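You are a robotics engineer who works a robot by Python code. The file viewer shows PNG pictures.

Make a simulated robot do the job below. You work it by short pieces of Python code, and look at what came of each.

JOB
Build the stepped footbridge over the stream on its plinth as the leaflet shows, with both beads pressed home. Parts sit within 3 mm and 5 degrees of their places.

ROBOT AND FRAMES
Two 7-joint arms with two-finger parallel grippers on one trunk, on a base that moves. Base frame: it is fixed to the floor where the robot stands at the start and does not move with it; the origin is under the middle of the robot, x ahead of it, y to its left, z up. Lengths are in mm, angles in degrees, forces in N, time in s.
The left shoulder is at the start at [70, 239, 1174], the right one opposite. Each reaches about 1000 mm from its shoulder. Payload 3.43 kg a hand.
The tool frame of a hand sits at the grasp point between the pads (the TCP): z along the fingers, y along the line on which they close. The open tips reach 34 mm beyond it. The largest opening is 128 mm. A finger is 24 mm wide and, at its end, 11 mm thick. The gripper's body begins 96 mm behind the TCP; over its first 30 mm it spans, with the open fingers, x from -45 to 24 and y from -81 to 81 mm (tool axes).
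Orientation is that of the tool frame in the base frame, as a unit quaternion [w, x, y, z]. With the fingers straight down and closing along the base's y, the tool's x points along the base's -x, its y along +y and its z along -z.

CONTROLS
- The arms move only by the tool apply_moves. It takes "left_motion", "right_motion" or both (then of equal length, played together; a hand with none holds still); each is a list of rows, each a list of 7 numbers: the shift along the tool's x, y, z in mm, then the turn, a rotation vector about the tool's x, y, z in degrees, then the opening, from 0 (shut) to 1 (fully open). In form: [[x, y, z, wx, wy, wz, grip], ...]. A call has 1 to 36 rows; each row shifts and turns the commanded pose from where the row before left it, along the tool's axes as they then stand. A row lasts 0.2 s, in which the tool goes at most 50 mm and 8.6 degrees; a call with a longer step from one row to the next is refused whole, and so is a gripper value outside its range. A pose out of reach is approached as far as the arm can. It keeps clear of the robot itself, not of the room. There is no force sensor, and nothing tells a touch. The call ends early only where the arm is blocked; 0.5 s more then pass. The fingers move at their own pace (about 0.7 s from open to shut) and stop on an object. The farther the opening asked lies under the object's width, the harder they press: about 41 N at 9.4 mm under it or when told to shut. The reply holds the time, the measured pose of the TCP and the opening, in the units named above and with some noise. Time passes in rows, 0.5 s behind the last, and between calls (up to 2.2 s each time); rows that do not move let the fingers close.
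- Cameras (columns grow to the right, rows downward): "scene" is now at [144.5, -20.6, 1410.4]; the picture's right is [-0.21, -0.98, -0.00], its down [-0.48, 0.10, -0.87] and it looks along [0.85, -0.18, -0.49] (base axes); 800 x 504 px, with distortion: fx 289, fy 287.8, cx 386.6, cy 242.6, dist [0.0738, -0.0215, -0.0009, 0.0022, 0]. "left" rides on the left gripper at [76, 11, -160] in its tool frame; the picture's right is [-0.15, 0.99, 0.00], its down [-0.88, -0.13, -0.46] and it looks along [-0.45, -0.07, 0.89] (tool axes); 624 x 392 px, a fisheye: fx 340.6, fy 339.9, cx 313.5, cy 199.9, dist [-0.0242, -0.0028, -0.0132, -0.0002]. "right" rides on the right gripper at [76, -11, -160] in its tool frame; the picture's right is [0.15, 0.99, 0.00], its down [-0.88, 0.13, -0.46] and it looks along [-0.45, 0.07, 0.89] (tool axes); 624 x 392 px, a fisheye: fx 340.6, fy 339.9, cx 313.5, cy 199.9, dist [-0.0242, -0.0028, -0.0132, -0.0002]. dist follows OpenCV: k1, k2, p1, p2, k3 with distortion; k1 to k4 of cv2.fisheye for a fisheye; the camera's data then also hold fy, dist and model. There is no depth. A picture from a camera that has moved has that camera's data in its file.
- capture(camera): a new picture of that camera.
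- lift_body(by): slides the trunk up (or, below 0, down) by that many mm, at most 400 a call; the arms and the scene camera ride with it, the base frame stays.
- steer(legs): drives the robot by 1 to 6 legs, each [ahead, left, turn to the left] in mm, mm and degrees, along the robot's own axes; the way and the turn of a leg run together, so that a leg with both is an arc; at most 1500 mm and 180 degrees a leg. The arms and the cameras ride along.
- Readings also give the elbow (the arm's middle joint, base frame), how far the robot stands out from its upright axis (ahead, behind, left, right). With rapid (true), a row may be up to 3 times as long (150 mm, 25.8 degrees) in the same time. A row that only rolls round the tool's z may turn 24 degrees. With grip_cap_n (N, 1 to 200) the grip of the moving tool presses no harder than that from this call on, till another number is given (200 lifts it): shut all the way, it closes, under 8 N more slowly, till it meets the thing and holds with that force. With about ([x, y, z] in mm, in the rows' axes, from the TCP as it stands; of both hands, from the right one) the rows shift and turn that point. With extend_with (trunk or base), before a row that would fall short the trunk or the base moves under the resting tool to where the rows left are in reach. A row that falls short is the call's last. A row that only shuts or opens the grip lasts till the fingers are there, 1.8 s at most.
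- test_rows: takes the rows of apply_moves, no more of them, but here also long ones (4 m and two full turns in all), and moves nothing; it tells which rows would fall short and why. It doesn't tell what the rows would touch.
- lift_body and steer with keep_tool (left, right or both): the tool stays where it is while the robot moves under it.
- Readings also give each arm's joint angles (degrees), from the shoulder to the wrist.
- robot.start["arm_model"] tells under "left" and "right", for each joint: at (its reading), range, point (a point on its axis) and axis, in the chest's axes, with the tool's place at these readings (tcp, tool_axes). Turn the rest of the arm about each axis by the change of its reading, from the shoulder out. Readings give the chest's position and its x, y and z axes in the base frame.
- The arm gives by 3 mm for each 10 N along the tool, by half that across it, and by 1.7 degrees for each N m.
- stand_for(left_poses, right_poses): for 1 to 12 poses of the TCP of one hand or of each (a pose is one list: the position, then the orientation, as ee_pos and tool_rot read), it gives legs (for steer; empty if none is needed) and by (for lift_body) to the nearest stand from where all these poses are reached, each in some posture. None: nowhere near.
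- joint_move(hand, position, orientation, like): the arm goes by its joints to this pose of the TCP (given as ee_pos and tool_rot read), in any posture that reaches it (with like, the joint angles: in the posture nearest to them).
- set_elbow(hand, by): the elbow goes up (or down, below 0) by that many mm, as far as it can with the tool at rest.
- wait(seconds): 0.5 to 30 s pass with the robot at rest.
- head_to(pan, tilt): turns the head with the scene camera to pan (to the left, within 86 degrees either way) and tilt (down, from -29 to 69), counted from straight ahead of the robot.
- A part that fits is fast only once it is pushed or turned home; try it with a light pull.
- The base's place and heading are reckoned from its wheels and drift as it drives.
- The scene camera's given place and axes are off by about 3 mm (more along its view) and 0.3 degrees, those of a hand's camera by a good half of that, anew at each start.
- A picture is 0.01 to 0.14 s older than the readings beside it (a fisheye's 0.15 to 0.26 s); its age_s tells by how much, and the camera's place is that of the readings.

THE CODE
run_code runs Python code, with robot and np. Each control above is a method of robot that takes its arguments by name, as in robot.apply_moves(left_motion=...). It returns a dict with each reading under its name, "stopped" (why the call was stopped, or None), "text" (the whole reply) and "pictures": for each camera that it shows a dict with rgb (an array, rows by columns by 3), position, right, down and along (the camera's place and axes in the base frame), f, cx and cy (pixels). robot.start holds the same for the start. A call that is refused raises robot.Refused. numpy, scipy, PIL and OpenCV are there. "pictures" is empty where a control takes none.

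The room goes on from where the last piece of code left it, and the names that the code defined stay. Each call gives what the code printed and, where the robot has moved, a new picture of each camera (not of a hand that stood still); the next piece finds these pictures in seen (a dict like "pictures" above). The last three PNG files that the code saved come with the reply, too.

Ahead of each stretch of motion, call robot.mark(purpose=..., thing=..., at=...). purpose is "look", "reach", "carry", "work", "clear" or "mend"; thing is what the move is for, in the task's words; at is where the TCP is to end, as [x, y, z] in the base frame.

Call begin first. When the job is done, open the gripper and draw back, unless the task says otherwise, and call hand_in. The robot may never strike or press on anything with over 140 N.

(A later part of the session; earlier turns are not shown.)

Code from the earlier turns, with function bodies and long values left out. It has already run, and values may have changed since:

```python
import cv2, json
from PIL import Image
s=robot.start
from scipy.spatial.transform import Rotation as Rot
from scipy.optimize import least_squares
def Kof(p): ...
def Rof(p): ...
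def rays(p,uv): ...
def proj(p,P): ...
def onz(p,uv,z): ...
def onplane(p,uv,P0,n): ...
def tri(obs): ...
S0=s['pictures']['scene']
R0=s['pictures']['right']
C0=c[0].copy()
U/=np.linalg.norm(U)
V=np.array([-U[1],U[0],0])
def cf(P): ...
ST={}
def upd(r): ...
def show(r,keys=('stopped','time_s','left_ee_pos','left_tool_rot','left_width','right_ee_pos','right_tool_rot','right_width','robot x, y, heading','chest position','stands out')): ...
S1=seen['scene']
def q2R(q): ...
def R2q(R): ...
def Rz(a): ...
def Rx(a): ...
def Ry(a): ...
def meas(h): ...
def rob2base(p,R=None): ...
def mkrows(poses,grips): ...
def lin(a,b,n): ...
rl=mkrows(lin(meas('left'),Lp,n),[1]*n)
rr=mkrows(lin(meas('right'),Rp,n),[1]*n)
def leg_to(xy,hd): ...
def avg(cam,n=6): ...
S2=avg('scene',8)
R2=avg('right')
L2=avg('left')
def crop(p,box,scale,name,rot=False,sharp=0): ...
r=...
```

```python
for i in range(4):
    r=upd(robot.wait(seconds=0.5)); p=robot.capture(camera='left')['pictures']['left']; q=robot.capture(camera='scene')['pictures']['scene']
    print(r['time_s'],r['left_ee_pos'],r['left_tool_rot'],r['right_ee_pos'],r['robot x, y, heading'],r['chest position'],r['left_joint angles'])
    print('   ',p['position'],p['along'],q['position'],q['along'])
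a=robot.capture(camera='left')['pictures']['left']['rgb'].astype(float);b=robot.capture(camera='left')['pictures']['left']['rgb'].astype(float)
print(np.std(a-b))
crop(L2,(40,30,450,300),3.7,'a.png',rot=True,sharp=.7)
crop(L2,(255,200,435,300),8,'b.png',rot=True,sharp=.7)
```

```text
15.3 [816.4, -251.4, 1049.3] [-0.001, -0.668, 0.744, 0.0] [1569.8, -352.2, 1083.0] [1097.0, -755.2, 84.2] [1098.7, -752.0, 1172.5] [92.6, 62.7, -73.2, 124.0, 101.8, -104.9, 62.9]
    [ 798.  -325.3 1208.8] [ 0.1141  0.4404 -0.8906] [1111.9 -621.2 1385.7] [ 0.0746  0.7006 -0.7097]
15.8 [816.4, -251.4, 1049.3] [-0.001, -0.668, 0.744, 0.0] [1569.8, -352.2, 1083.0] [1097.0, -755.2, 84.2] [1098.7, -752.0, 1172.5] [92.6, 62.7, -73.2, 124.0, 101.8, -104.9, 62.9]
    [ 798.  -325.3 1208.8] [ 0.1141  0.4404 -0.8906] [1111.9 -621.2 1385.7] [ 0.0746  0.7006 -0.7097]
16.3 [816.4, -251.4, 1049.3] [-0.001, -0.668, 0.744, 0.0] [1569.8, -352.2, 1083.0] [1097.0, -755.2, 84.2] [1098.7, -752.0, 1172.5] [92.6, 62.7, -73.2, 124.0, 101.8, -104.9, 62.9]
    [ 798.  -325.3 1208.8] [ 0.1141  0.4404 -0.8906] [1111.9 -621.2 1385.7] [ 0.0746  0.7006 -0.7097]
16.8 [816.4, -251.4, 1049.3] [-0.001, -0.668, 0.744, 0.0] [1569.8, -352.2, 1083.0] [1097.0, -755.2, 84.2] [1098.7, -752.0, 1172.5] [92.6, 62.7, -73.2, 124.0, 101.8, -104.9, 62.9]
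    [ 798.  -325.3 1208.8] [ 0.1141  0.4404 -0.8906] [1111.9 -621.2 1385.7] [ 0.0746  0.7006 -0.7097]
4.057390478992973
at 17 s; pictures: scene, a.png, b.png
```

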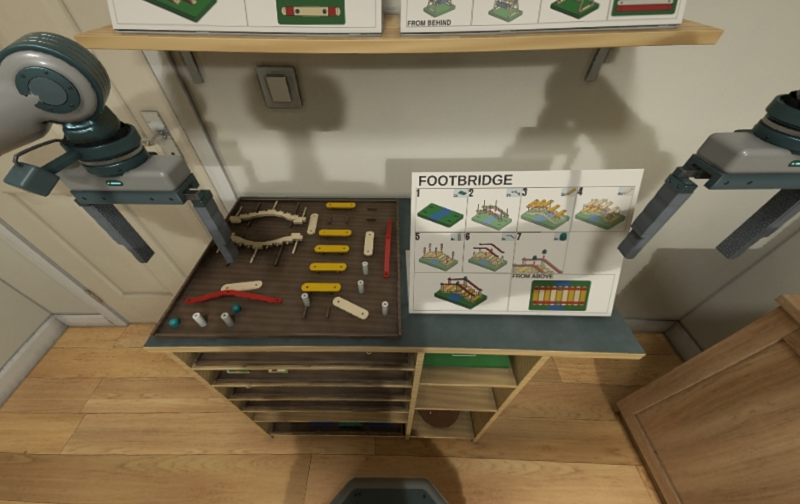

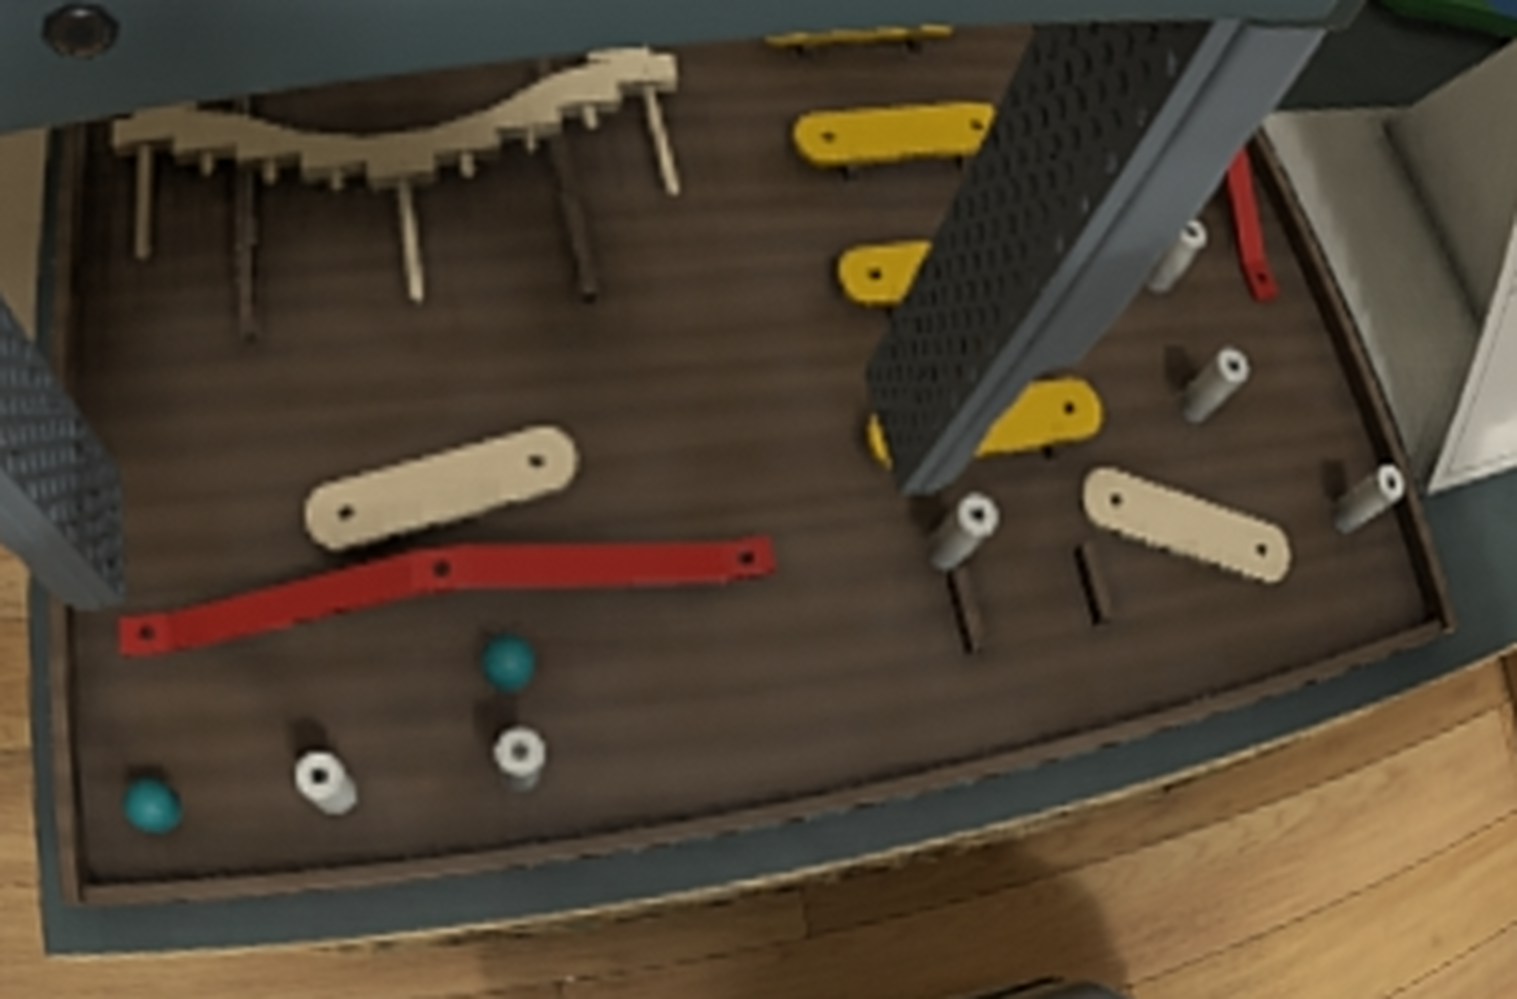

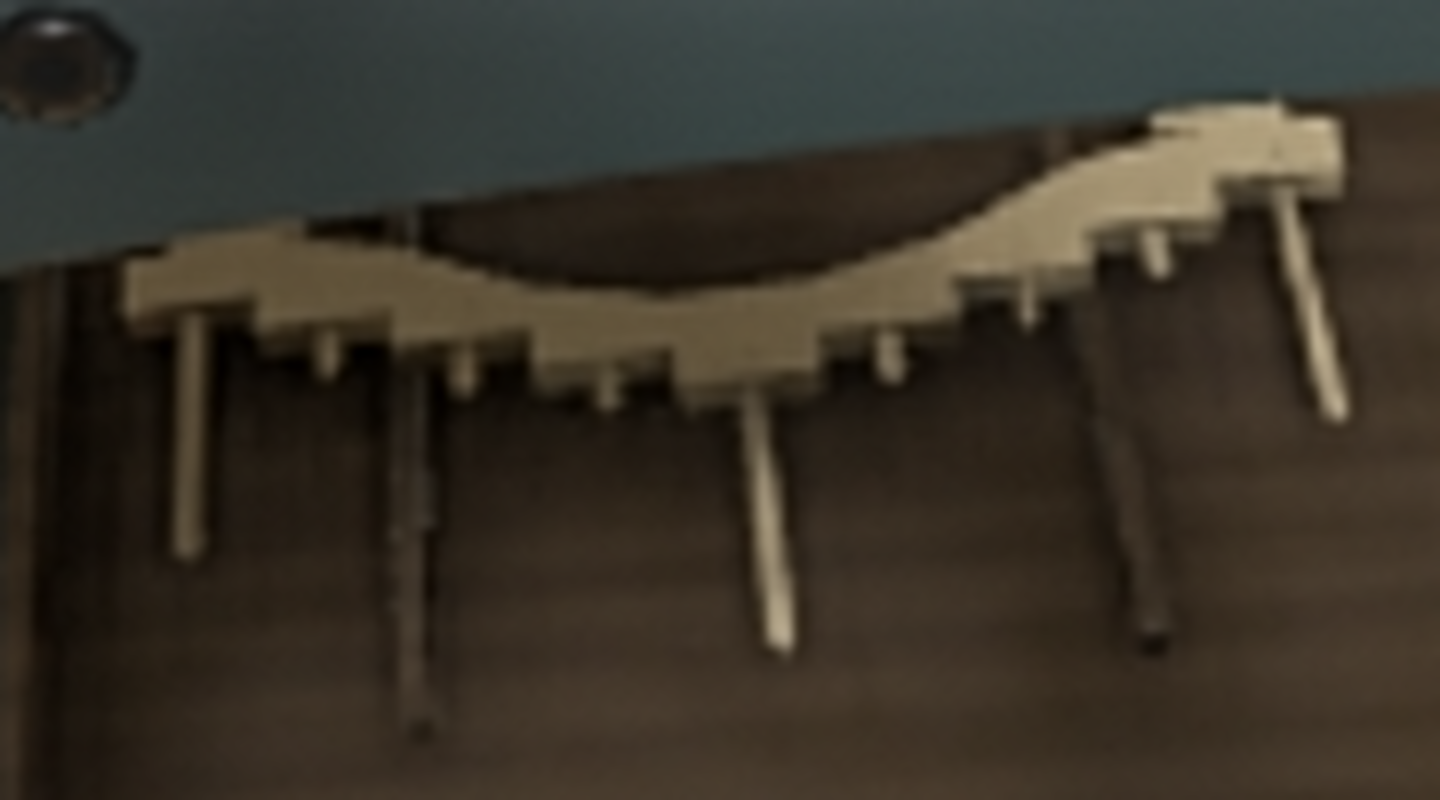

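```python
np.set_printoptions(precision=2,suppress=True,linewidth=170)
def unc(box,scale,X,Y,rot=False):
    x0,y0,x1,y1=box
    if rot: return (x1-(X+.5)/scale-.5, y1-(Y+.5)/scale-.5)
    return (x0+(X+.5)/scale-.5,y0+(Y+.5)/scale-.5)
sS=lambda X,Y:unc((140,190,410,345),5.5,X,Y)
sL=lambda X,Y:unc((40,30,450,300),3.7,X,Y,True)
F={'cA1':((479,539),(346,512)),'cA2':((640,521),(536,461)),'r1a':((271,607),(146,632)),'r1m':((482,559),(442,568)),'r1b':((754,605),(746,557)),
's1':((309,691),(319,775)),'s2':((466,690),(520,751)),'s3':((905,581),(978,513)),'s4':((1213,509),(1233,365)),'s5':((1238,406),(1192,233)),'s6':((1347,628),(1390,482)),
'cB1':((1092,613),(1116,499)),'cB2':((1223,680),(1262,549)),'y1r':((1071,535),(1069,408)),'y2l':((962,422),(874,274)),'y3l':((987,321),(828,136)),'y3r':((1123,321),(977,124)),
'r2a':((1353,461),(1262,277)),'b1':((188,728),(152,804)),'b2':((531,651),(509,661)),'pinM':((609,399),(417,297)),'pinR':((842,349),(674,192)),'pinL':((424,346),(143,256)),
'trayFR':((1436,795),(1447,620)),'trayFL':((58,795),(62,903))}
X={}
for k,(a,b) in F.items():
    X[k],e=tri([(S2,sS(*a)),(L2,sL(*b))]);print(k,X[k],e)
cc,e=tri([(S2,(143,346)),(L2,sL(47,952))]);print(cc,e)
cr,e=tri([(S2,(644.5,353.5)),(R2,(268,54))]);print(cr,e)
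for a,b in(('cA1','cA2'),('cB1','cB2'),('y3l','y3r'),('r1a','r1b'),('pinL','pinR')):print(a,b,np.linalg.norm(X[a]-X[b]))
```

```text
cA1 [ 783.98 -173.95  824.02] [array([ 0.2, -0.3]), array([ 0.2, -0.6])]
cA2 [ 848.75 -172.28  824.6 ] [array([ 0.2, -0.3]), array([ 0.2, -0.7])]
r1a [ 711.05 -198.77  822.91] [array([ 0.3, -0.2]), array([ 0.3, -0.5])]
r1m [ 808.7  -212.15  859.58] [array([ 0.3, -0.4]), array([ 0.3, -0.8])]
r1b [ 904.87 -223.51  827.39] [array([ 0.2, -0.4]), array([ 0.2, -0.7])]
s1 [ 760.32 -262.2   854.09] [array([ 0.3, -0.2]), array([ 0.3, -0.5])]
s2 [ 817.05 -269.26  855.28] [array([ 0.3, -0.3]), array([ 0.3, -0.6])]
s3 [ 972.83 -239.57  857.39] [array([ 0.3, -0.6]), array([ 0.3, -1.2])]
s4 [1094.87 -217.84  857.78] [array([ 0.2, -0.6]), array([ 0.2, -1. ])]
s5 [1107.89 -162.99  857.5 ] [array([ 0.1, -0.4]), array([ 0.1, -0.8])]
s6 [1144.06 -280.36  857.6 ] [array([ 0.2, -0.6]), array([ 0.2, -1. ])]
cB1 [1042.3  -242.82  827.49] [array([ 0.2, -0.5]), array([ 0.2, -0.9])]
cB2 [1094.54 -280.08  828.26] [array([ 0.3, -0.6]), array([ 0.3, -1. ])]
y1r [1034.06 -208.    835.62] [array([ 0.2, -0.6]), array([ 0.3, -1.1])]
y2l [ 983.72 -138.61  834.37] [array([ 0.2, -0.6]), array([ 0.2, -1.1])]
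y3l [991.12 -76.44 834.77] [array([ 0.1, -0.5]), array([ 0.1, -0.9])]
y3r [1055.69  -83.6   834.88] [array([ 0.1, -0.4]), array([ 0.1, -0.8])]
r2a [1156.95 -176.68  829.39] [array([ 0.1, -0.4]), array([ 0.1, -0.6])]
b1 [ 704.22 -255.65  827.64] [array([ 0.2, -0.1]), array([ 0.2, -0.3])]
b2 [ 822.47 -236.8   829.2 ] [array([ 0.3, -0.3]), array([ 0.3, -0.7])]
pinM [ 824.08 -105.85  832.2 ] [array([ 0.2, -0.4]), array([ 0.2, -0.9])]
pinR [924.5  -86.55 833.34] [array([ 0.1, -0.4]), array([ 0.1, -0.8])]
pinL [730.33 -59.38 828.21] [array([ 0.1, -0.2]), array([ 0.1, -0.5])]
trayFR [1171.42 -338.21  830.45] [array([ 0.3, -0.7]), array([ 0.3, -1. ])]
trayFL [ 670.86 -281.2   830.62] [array([-0.6,  0.3]), array([-0.5,  0.6])]
[ 655.65 -295.06  812.86] [array([-0.1,  0. ]), array([-0.1,  0.1])]
[1627.93 -413.53  822.37] [array([-2.1, -1.7]), array([-1.1, -2.7])]
cA1 cA2 64.79581318185737
cB1 cB2 64.17501260733636
y3l y3r 64.96971383584078
r1a r1b 195.44201277235396
pinL pinR 196.12901119864947
at 17 s; pictures: none, as the robot has not moved
```

```python
ANG=-7.0
RW=Rz(ANG); OW=np.array([655.6,-295.,0])
def W(p): return (np.asarray(p,float)-OW)@RW      # base -> work
def B(p): return np.asarray(p,float)@RW.T+OW      # work -> base
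def toW(p):
    q=dict(p); q['position']=W(p['position'])
    for k in('right','down','along'): q[k]=np.asarray(p[k])@RW
    return q
def planeview(p,O,ex,ey,xr,yr,sc,name=None,grid=0,sharp=0):
    xs=np.arange(xr[0],xr[1],1/sc); ys=np.arange(yr[1],yr[0],-1/sc)
    P=np.array(O,float)+xs[None,:,None]*np.array(ex,float)+ys[:,None,None]*np.array(ey,float)
    uv=proj(p,P).astype(np.float32)
    im=p.get('rgbf',p['rgb']).astype(np.float32)
    if sharp: im=im+sharp*(im-cv2.GaussianBlur(im,(0,0),0.9))
    o=np.clip(cv2.remap(im,uv[...,0],uv[...,1],cv2.INTER_CUBIC),0,255).astype(np.uint8)
    if grid:
        for x in np.arange(np.ceil(xr[0]/grid)*grid,xr[1],grid):
            X=int(round((x-xr[0])*sc)); cv2.line(o,(X,0),(X,10),(0,255,255),1); cv2.putText(o,'%g'%x,(X+2,22),0,.42,(0,255,255),1)
            for y in np.arange(np.ceil(yr[0]/grid)*grid,yr[1],grid):
                Y=int(round((yr[1]-y)*sc)); cv2.drawMarker(o,(X,Y),(0,255,255),cv2.MARKER_CROSS,5,1)
        for y in np.arange(np.ceil(yr[0]/grid)*grid,yr[1],grid):
            Y=int(round((yr[1]-y)*sc)); cv2.putText(o,'%g'%y,(2,Y-2),0,.42,(0,255,255),1)
    if name: Image.fromarray(o).save(name)
    return o
def ortho(p,z,xr,yr,sc,name=None,grid=0,sharp=0): return planeview(p,(0,0,z),(1,0,0),(0,1,0),xr,yr,sc,name,grid,sharp)
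S2w,L2w,R2w=toW(S2),toW(L2),toW(R2)
ortho(S2w,828,(-20,620),(-20,520),2.3,'a.png',50,.7)
for k in X: print(k,W(X[k]))
print('robot',W([1097,-755.2,0]))
print('leaflet BL',tri([(S2w,(409,313)),(L2w,sL(1432,490))]), 'BR',tri([(S2w,(611.5,316.5)),(R2w,(279,116))]))
print('leaflet TL',tri([(S2w,(411.5,172)),(R2w,unc((260,105,600,365),4.5,48,36,True))]))
crop(L2,(0,160,140,392),6,'b.png',rot=True,sharp=.7)
```

```text
cA1 [112.67 135.8  824.02]
cA2 [176.75 145.34 824.6 ]
r1a [ 43.31 102.27 822.91]
r1m [141.86 100.89 859.58]
r1b [238.7  101.34 827.39]
s1 [ 99.94  45.32 854.09]
s2 [157.11  45.22 855.28]
s3 [308.11  93.68 857.39]
s4 [426.59 130.12 857.78]
s5 [432.83 186.15 857.5 ]
s6 [483.04  74.06 857.6 ]
cB1 [377.46  98.92 827.49]
cB2 [433.85  68.3  828.26]
y1r [365.03 132.48 835.62]
y2l [306.62 195.21 834.37]
y3l [306.38 257.82 834.77]
y3r [371.35 258.59 834.88]
r2a [483.19 178.54 829.39]
b1 [ 43.46  44.98 827.64]
b2 [158.54  78.1  829.2 ]
pinM [144.18 208.28 832.2 ]
pinR [241.49 239.66 833.34]
pinL [ 45.46 242.98 828.21]
trayFR [517.24  19.98 830.45]
trayFL [ 13.47  15.56 830.62]
robot [ 494.19 -402.98    0.  ]
leaflet BL (array([536.95,  73.36, 825.32]), [array([ 0.3, -1. ]), array([ 0.3, -1.5])]) BR (array([954.43,  74.87, 831.34]), [array([-1.6, -1.7]), array([-0.9, -3. ])])
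leaflet TL (array([ 532.64,  222.94, 1084.75]), [array([-0. ,  0.2]), array([0. , 0.3])])
at 17 s; pictures: a.png, b.png
```

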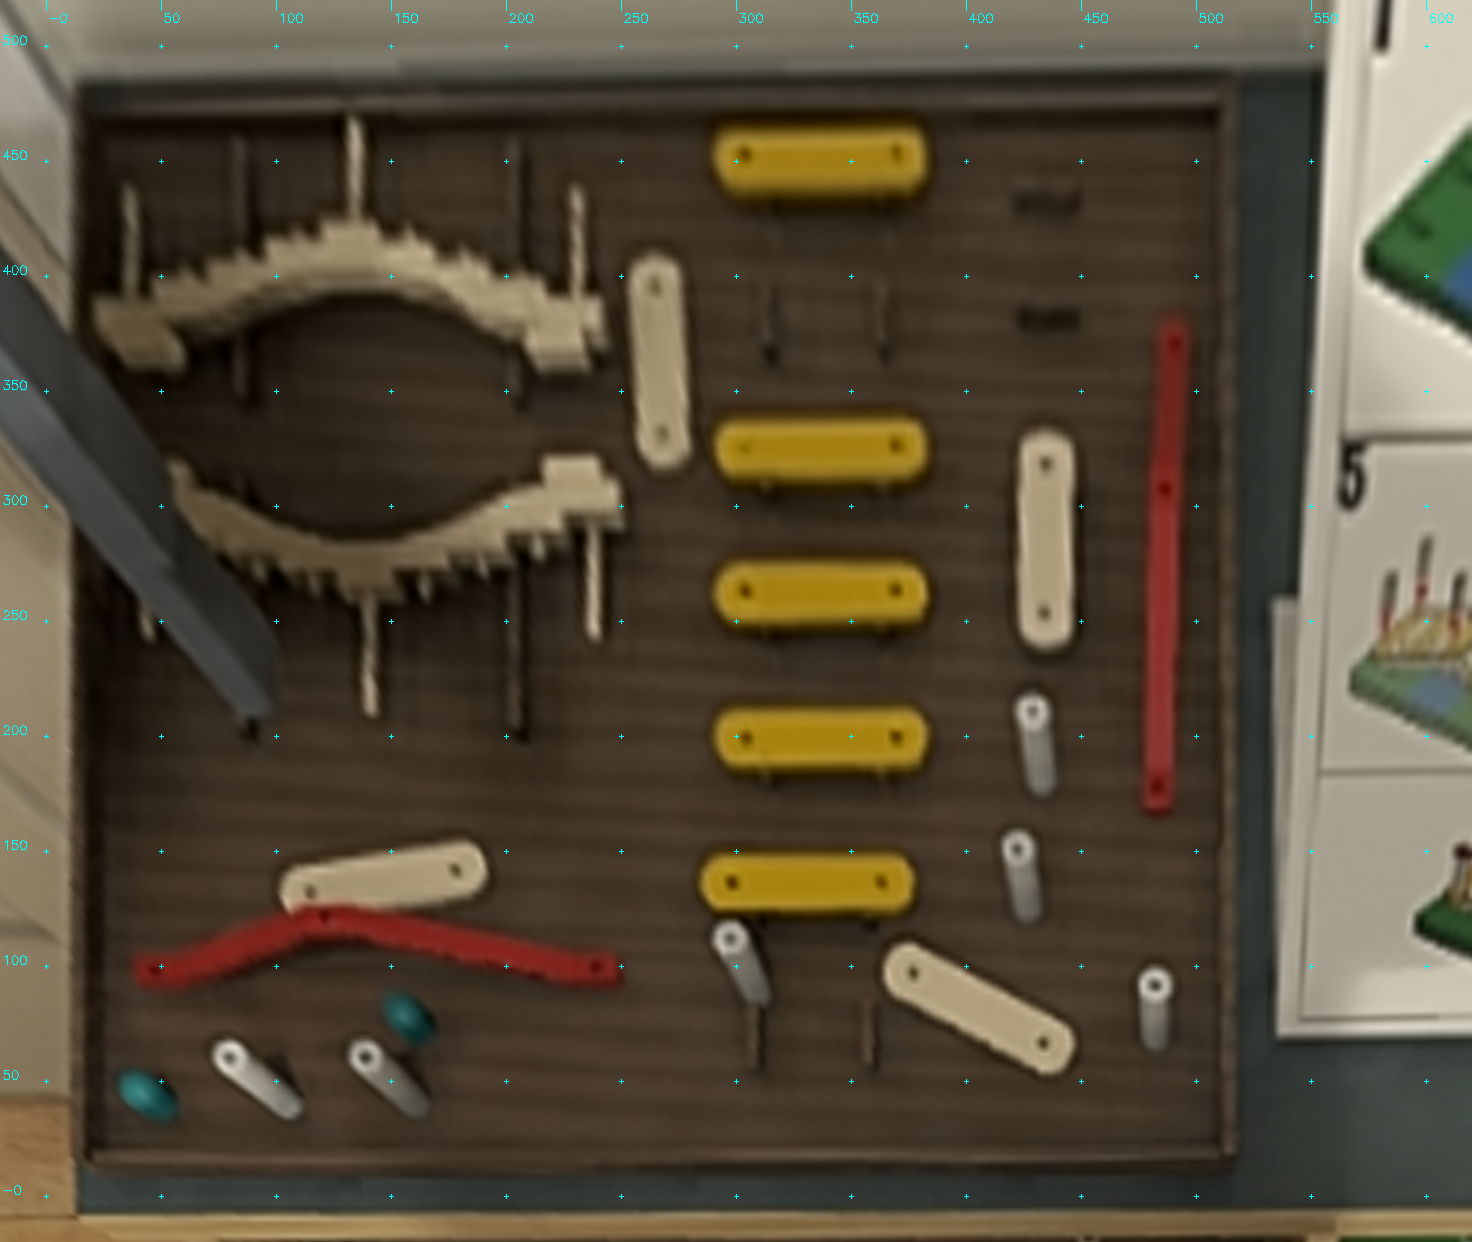

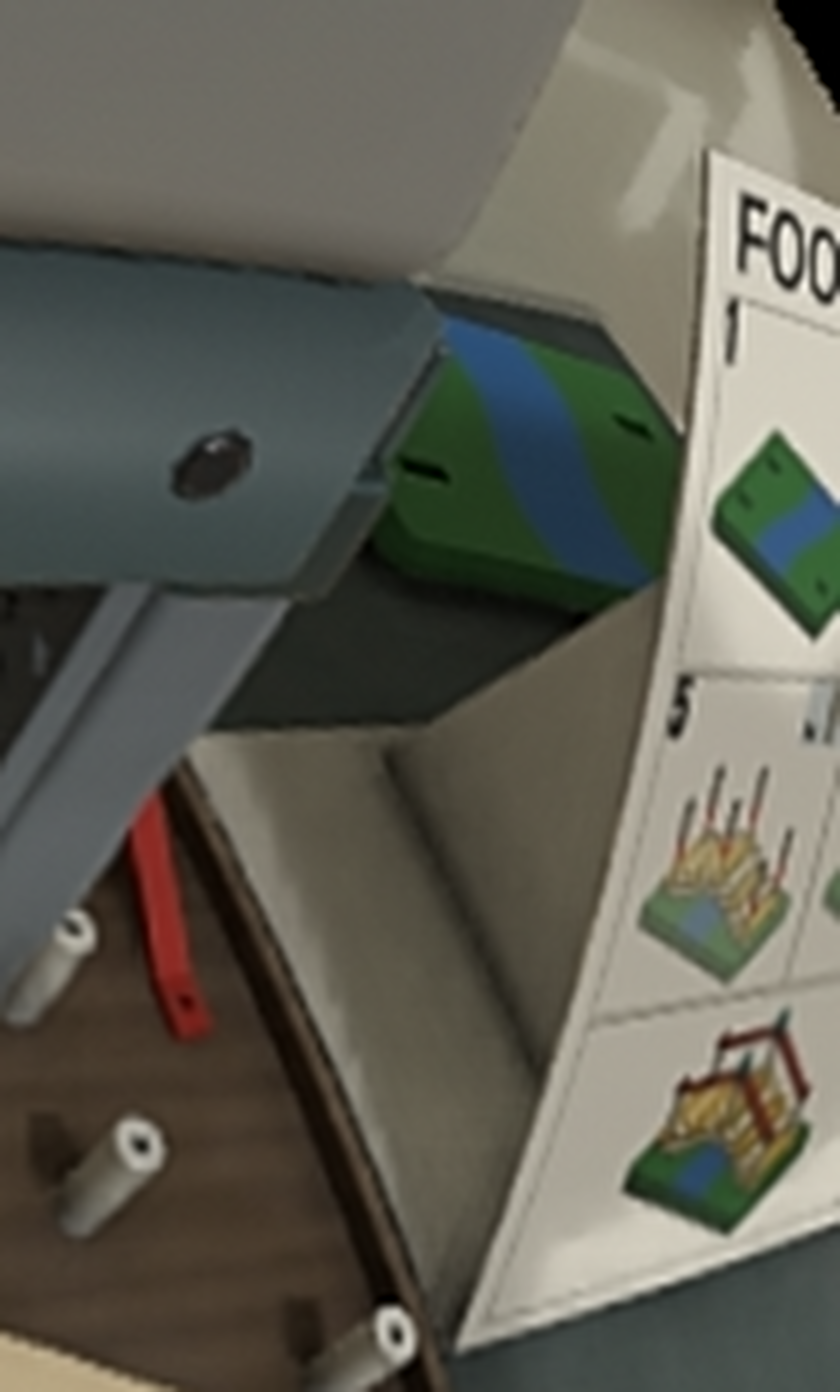

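```python
def fitcam(p,pairs,planar=True):
    # refine base x,y,yaw of a picture from known points
    def mk(x):
        q=dict(p); R=Rz(x[2])@Rot.from_rotvec(np.radians([x[3],x[4],0])).as_matrix()
        q['position']=p['position']+[x[0],x[1],0]
        for k in('right','down','along'): q[k]=R@p[k]
        return q
    f=lambda x:np.r_[np.concatenate([proj(mk(x),P)-np.array(uv) for P,uv in pairs]),x[3:]*2]
    o=least_squares(f,np.zeros(5)); print(o.x,np.abs(o.fun).max()); return mk(o.x)
XW={k:W(v) for k,v in X.items()}
a0=lambda X,Y:unc((230,140,470,360),5,X,Y)
a1=lambda X,Y:unc((80,150,240,270),7,X,Y)
b1=lambda X,Y:unc((0,220,270,504),4,X,Y)
TL=np.array([532.6,222.9,1084.7]);BL=np.array([537,73.4,825.3])
S0w=fitcam(toW(S0),[(XW['s1'],a0(943,805)),(XW['s2'],a0(929,744)),(XW['s3'],a0(828,615)),(XW['s4'],a0(767,534)),(XW['s5'],a0(695,531)),(XW['s6'],a0(835,495)),(XW['r1a'],a0(855,917)),(XW['r1m'],a0(839,761)),(XW['pinM'],a0(666,797)),(XW['pinL'],a0(606,917)),(XW['pinR'],a0(620,703)),(TL,a0(629,207))])
S1w=fitcam(toW(S1),[(XW['s1'],b1(481,482)),(XW['s2'],b1(534,413)),(XW['s3'],b1(572,281)),(XW['s4'],b1(596,199)),(XW['s5'],b1(518,204)),(XW['s6'],b1(702,155)),(XW['r1a'],b1(322,612)),(XW['pinM'],b1(231,494)),(XW['pinR'],b1(282,395)),(TL,a1(148,316)),(BL,a1(733,760))])
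print('TR',tri([(S0w,a0(640,82)),(S1w,a1(570,93)),(S2w,(643.5,168.5))]))
print('BR',tri([(S1w,a1(968,455)),(S2w,(611.5,316.5))]))
print('slot near-front',tri([(S0w,a0(501,408)),(S1w,a1(260,640)),(L2w,unc((0,160,140,392),6,424,470,True))]))
print('slot near-back',tri([(S0w,a0(433,407)),(S1w,a1(135,643))]))
print('slot far-back',tri([(S0w,a0(478,337)),(S1w,a1(352,516)),(L2w,unc((0,160,140,392),6,633,426,True))]))
print('glue tip',tri([(S0w,a0(398,358)),(S1w,b1(270,50))]))
crop(S1,(0,0,150,160),6,'a.png');crop(S2,(560,10,740,100),6,'b.png')
o=[ortho(p,838,(500,1000),(200,520),1.8,None,50,.5) for p in (S0w,S1w,L2w)]
Image.fromarray(np.vstack(o)).save('c.png')
```

```text
[-13.24 -27.95   1.06   0.02  -0.46] 1.1510837526305409
[  8.25 -36.09   1.32   0.19  -0.37] 1.0499342108262795
TR (array([ 953.33,  226.9 , 1088.62]), [array([-0.1,  0.1]), array([ 0.4, -0. ]), array([-0.4, -0.6])])
BR (array([961.13,  76.16, 824.77]), [array([0.2, 0. ]), array([-0.2, -0.5])])
slot near-front (array([702.57, 364.05, 844.17]), [array([0.1, 0.3]), array([-0.2, -0.2]), array([-0.3,  0.1])])
slot near-back (array([713.12, 428.64, 843.48]), [array([0. , 0.1]), array([-0. , -0.1])])
slot far-back (array([883.19, 406.17, 844.57]), [array([0. , 0.4]), array([-0.2, -0.4]), array([-0.2, -0.1])])
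glue tip (array([618.08, 433.92, 932.5 ]), [array([0. , 0.1]), array([-0. , -0.2])])
at 17 s; pictures: a.png, b.png, c.png
```

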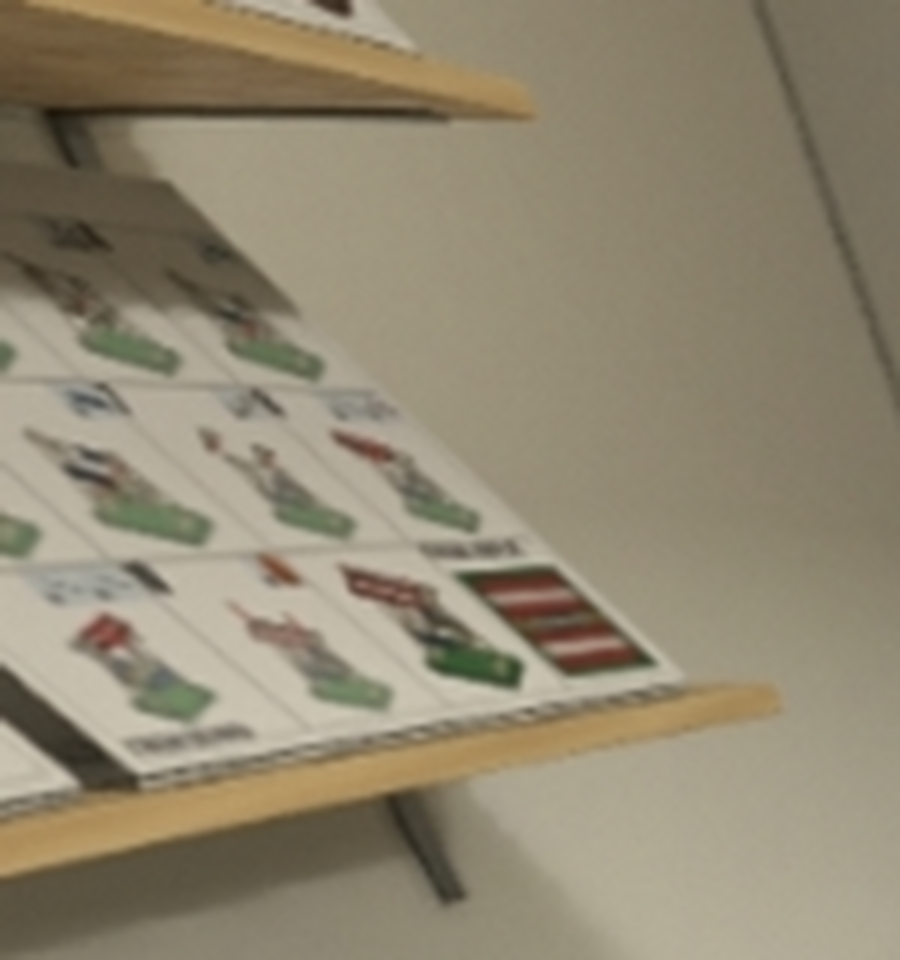

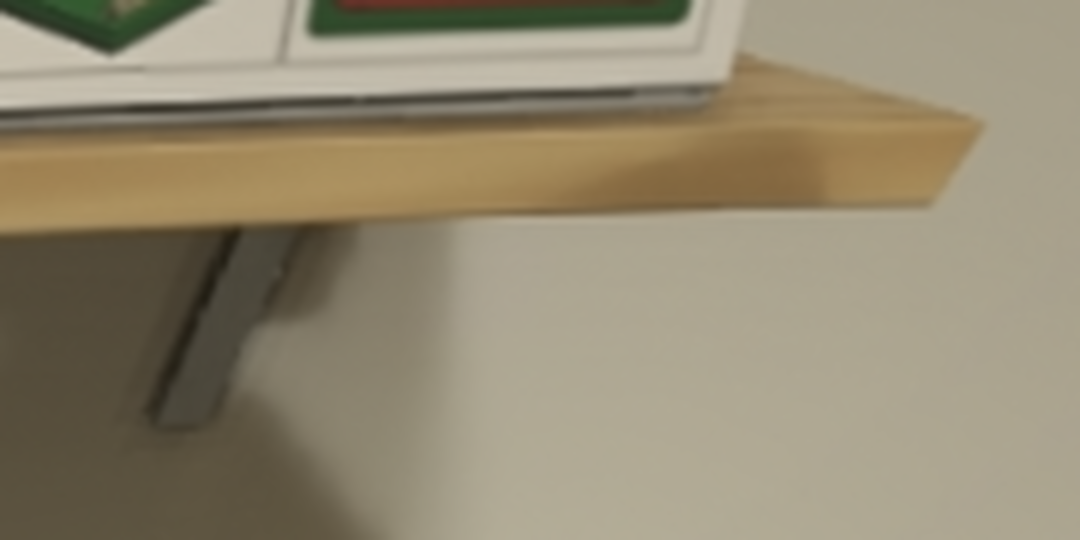

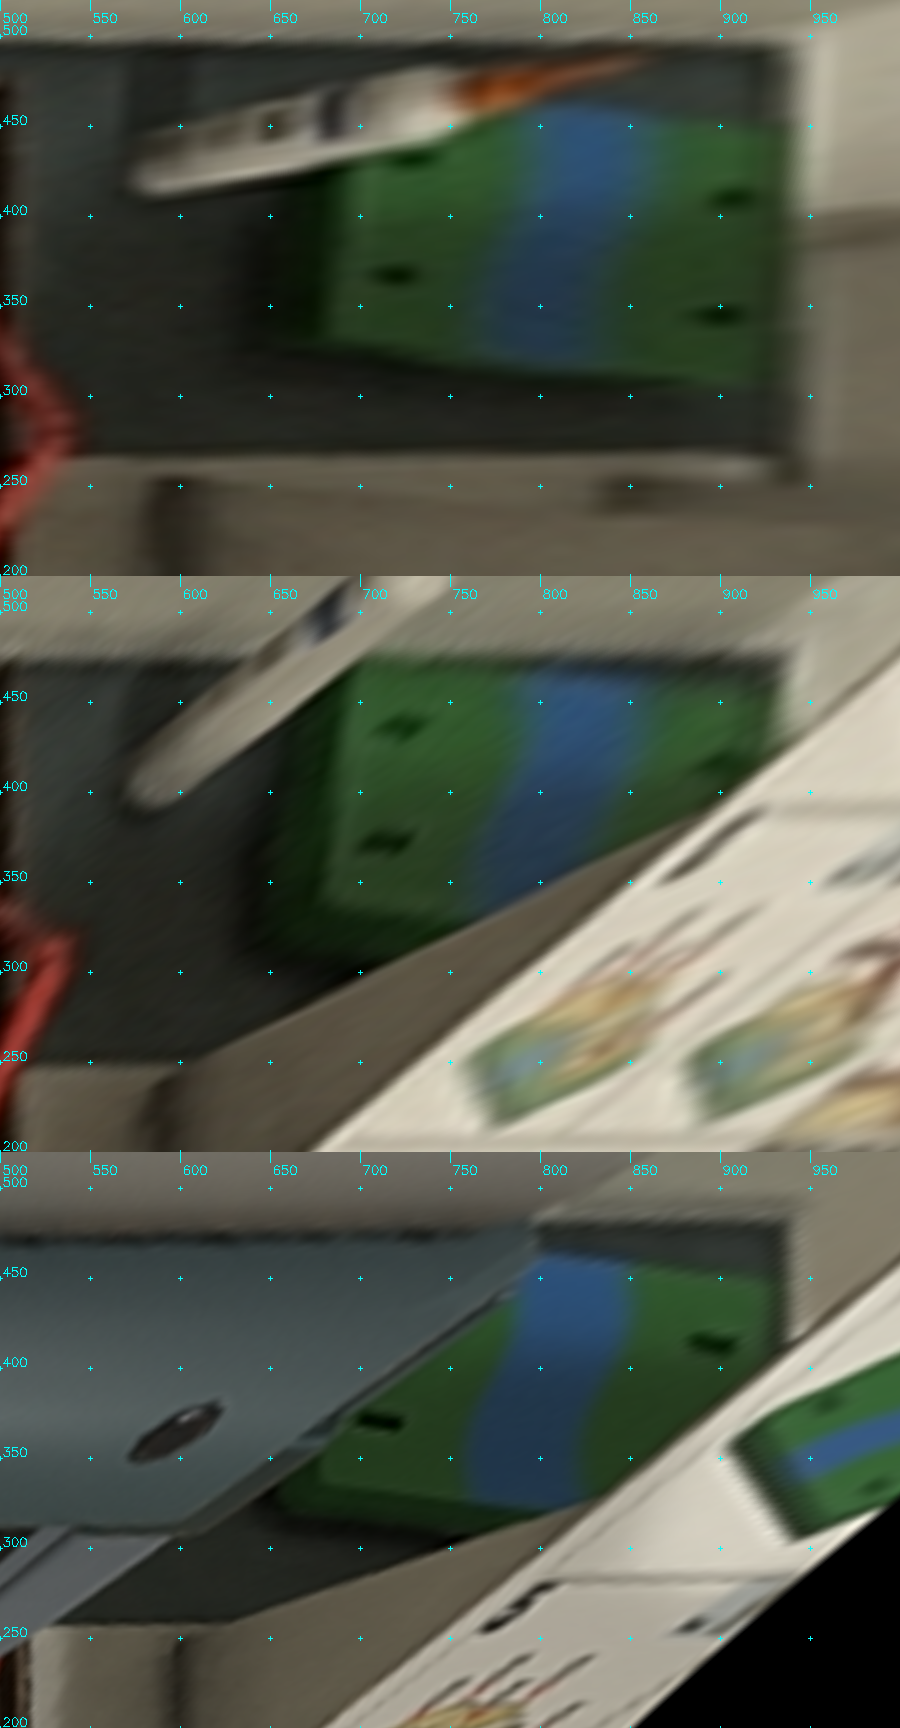

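```python
c1=lambda X,Y:unc((0,0,150,160),6,X,Y); c2=lambda X,Y:unc((560,10,740,100),6,X,Y)
print('shelf top corner',tri([(S1w,c1(777,686)),(S2w,c2(987,120)),(S0w,unc((170,0,370,180),5,866,563))]))
print('shelf bottom corner',tri([(S1w,c1(783,712)),(S2w,c2(932,206))]))
print('bracket bottom',tri([(S1w,c1(455,900)),(S2w,c2(185,427))]))
print('shelf left',onz(S2w,[(87,49)],1252),onz(S2w,[(74,38)],1270))
print('switch',onplane(S2w,[(257,65),(302,108)],(0,485,0),(0,1,0)))
print('left bracket',onplane(S2w,[(199,85)],(0,490,0),(0,1,0)))
o=[ortho(p,844,(620,980),(280,500),3,None,20,.5) for p in (S0w,L2w)]
Image.fromarray(np.vstack(o)).save('c.png')
crop(S2,(310,470,470,504),6,'a.png')
print('base front',onz(S2w,[(390,478)],250),onz(S2w,[(390,478)],150))
print(tri([(S2w,(350,479)),(L2w,(222,20))]))
```

```text
shelf top corner (array([ 982.57,  286.43, 1283.8 ]), [array([-0.4, -0.5]), array([ 0.4, -0.1]), array([0.1, 0.5])])
shelf bottom corner (array([ 986.29,  290.6 , 1265.  ]), [array([0.1, 0.1]), array([ 0.1, -0.3])])
bracket bottom (array([ 959.91,  514.22, 1150.33]), [array([0.3, 0.3]), array([ 0.2, -0.7])])
shelf left [ -18.75  313.83 1252.  ] [ -16.53  299.95 1270.  ]
switch [[ 188.28  485.   1191.7 ]
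 [ 269.25  485.   1101.93]]
left bracket [  35.84  490.   1145.88]
base front [ 499.25 -138.76  250.  ] [ 499.83 -127.37  150.  ]
(array([ 384.3 , -130.13,  230.69]), [array([ 2.5, -4.6]), array([ 1.7, -3.9])])
at 17 s; pictures: c.png, a.png
```

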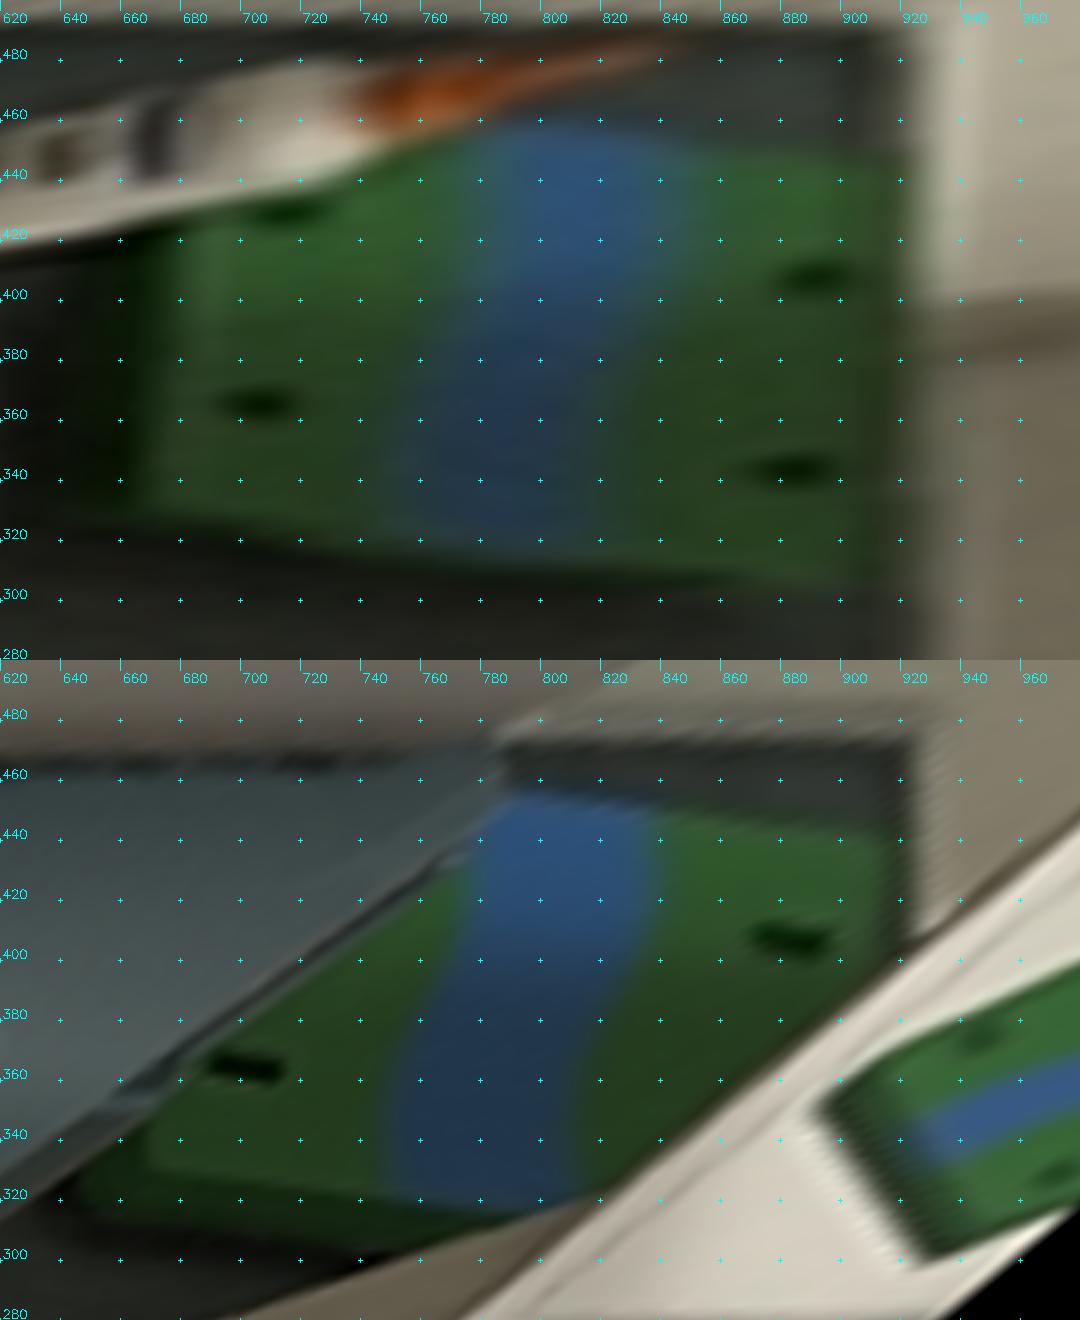

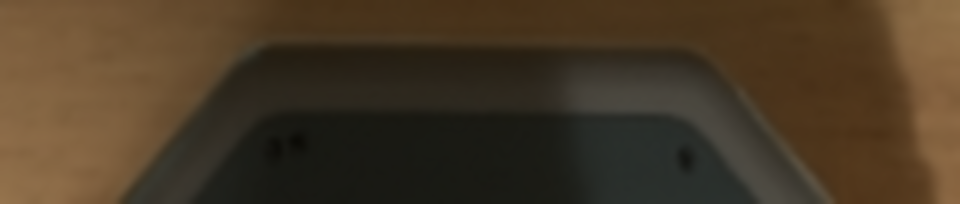

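```python
o=[planeview(p,(597,0,0),(0,-1,0),(0,0,1),(-330,0),(800,1120),2.2,None,50,.5) for p in (S0w,S1w)]
Image.fromarray(np.hstack(o)).save('a.png')
crop(S0,(330,145,420,250),10,'b.png',sharp=.5)
crop(S1,(210,120,480,230),5.5,'c.png',sharp=.5)
print('sideboard corner',tri([(S1w,a1(1020,298)),(S2w,(782,293))]))
print('organiser',tri([(S0w,(374.5,172)),(S1w,(241,180))]),tri([(S0w,(427,171)),(S1w,(300,176))]))
```

```text
sideboard corner (array([1378.33,  155.05,  807.86]), [array([-0.2, -0.1]), array([0.4, 0.5])])
organiser (array([1655.58,  124.23,  810.46]), [array([0.1, 1.1]), array([-0.3, -1.2])]) (array([1642.02, -278.11,  817.3 ]), [array([-0. ,  0.5]), array([-0.1, -0.5])])
at 17 s; pictures: a.png, b.png, c.png
```

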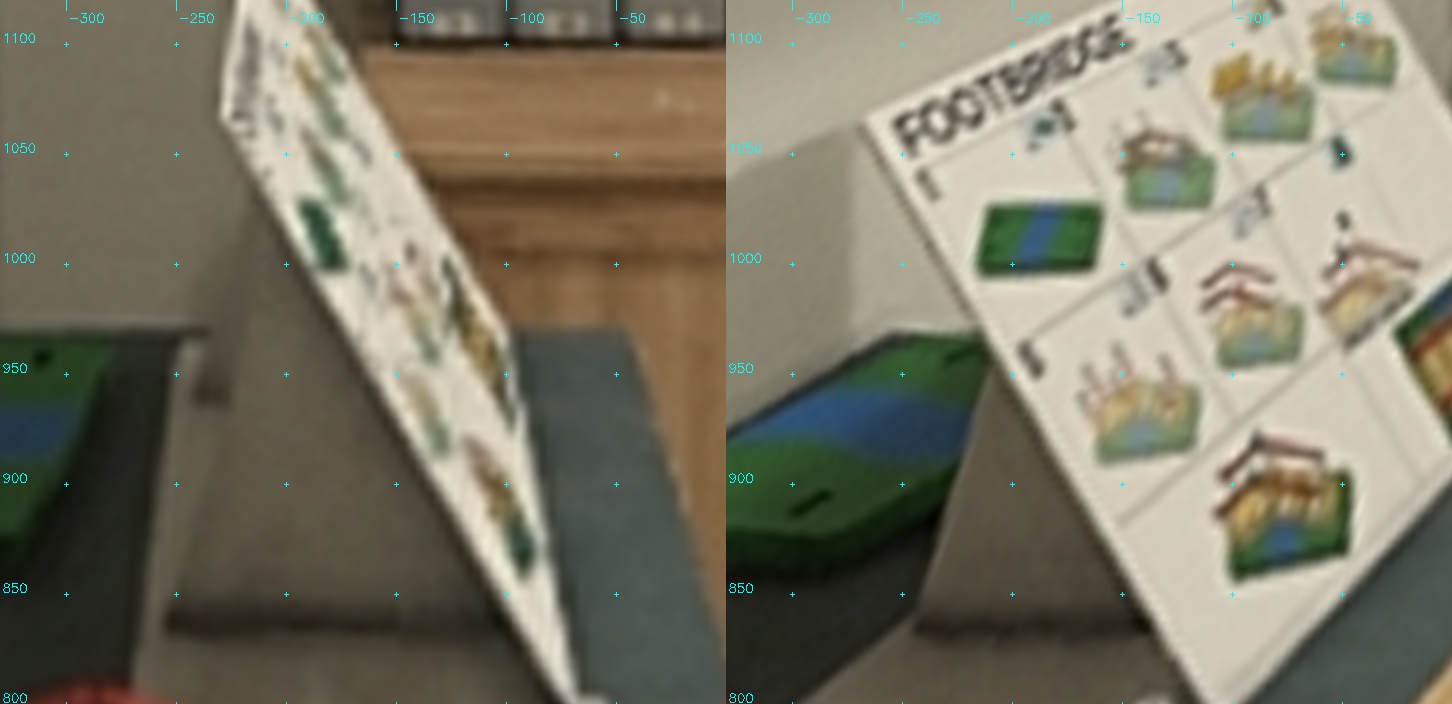

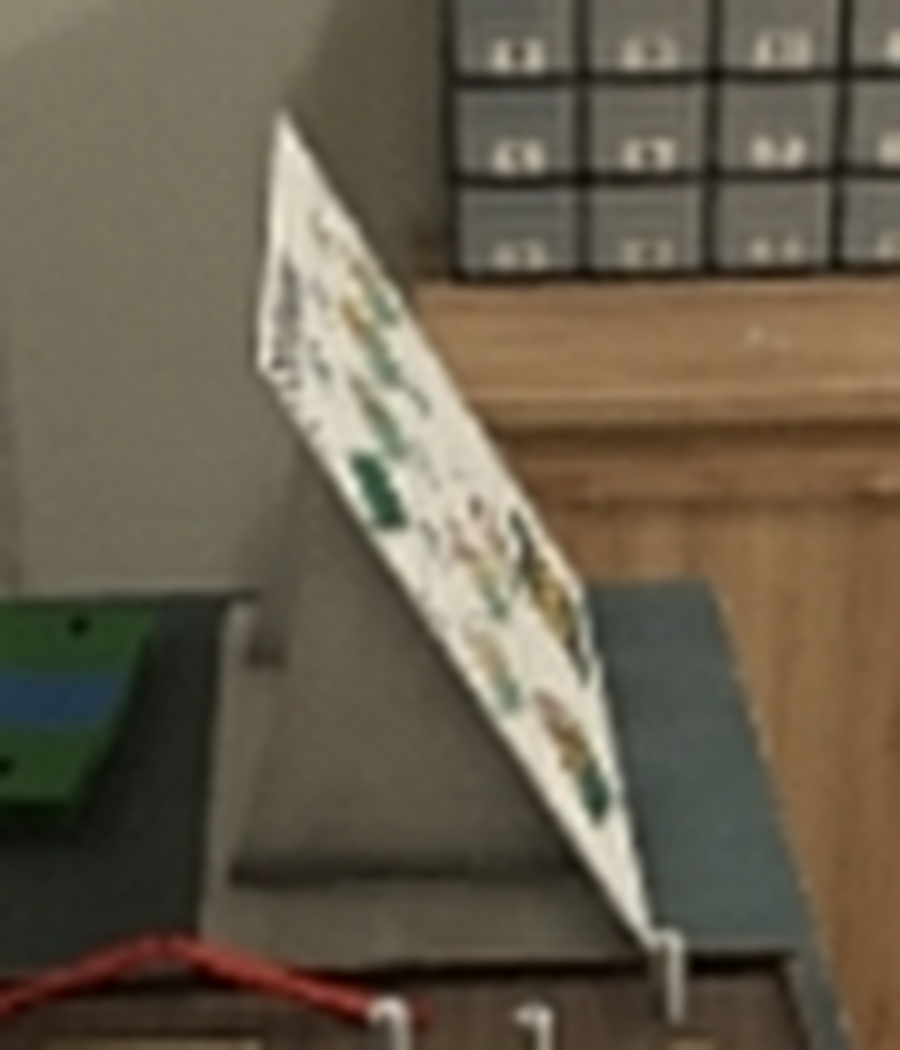

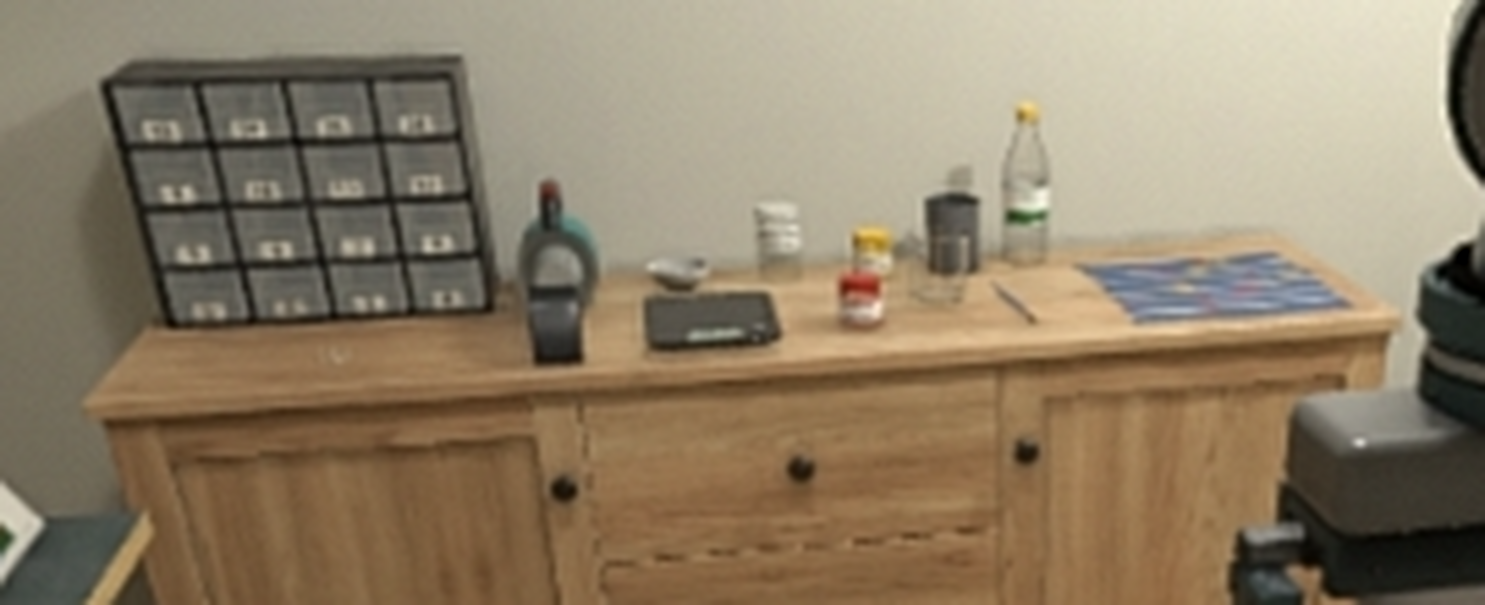

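```python
def toolview(p,pos,R,plane,off,name=None,sc=2.2):
    if plane=='yz': return planeview(p,pos+R[:,0]*off,R[:,1],-R[:,2],(-150,150),(-50,330),sc,name,25,.5)
    return planeview(p,pos+R[:,1]*off,R[:,0],-R[:,2],(-150,150),(-50,330),sc,name,25,.5)
pr=np.array(s['right_ee_pos']);Rr=q2R(s['right_tool_rot'])
pl=np.array(s['left_ee_pos']);Rl=q2R(s['left_tool_rot'])
Image.fromarray(np.hstack([toolview(S0,pr,Rr,'yz',0),toolview(R0,pl,Rl,'xz',0)])).save('a.png')
crop(S2,(0,20,250,280),5,'b.png',sharp=.5)
crop(S2,(600,80,800,270),5,'c.png',sharp=.5)
```

```text
at 17 s; pictures: a.png, b.png, c.png
```

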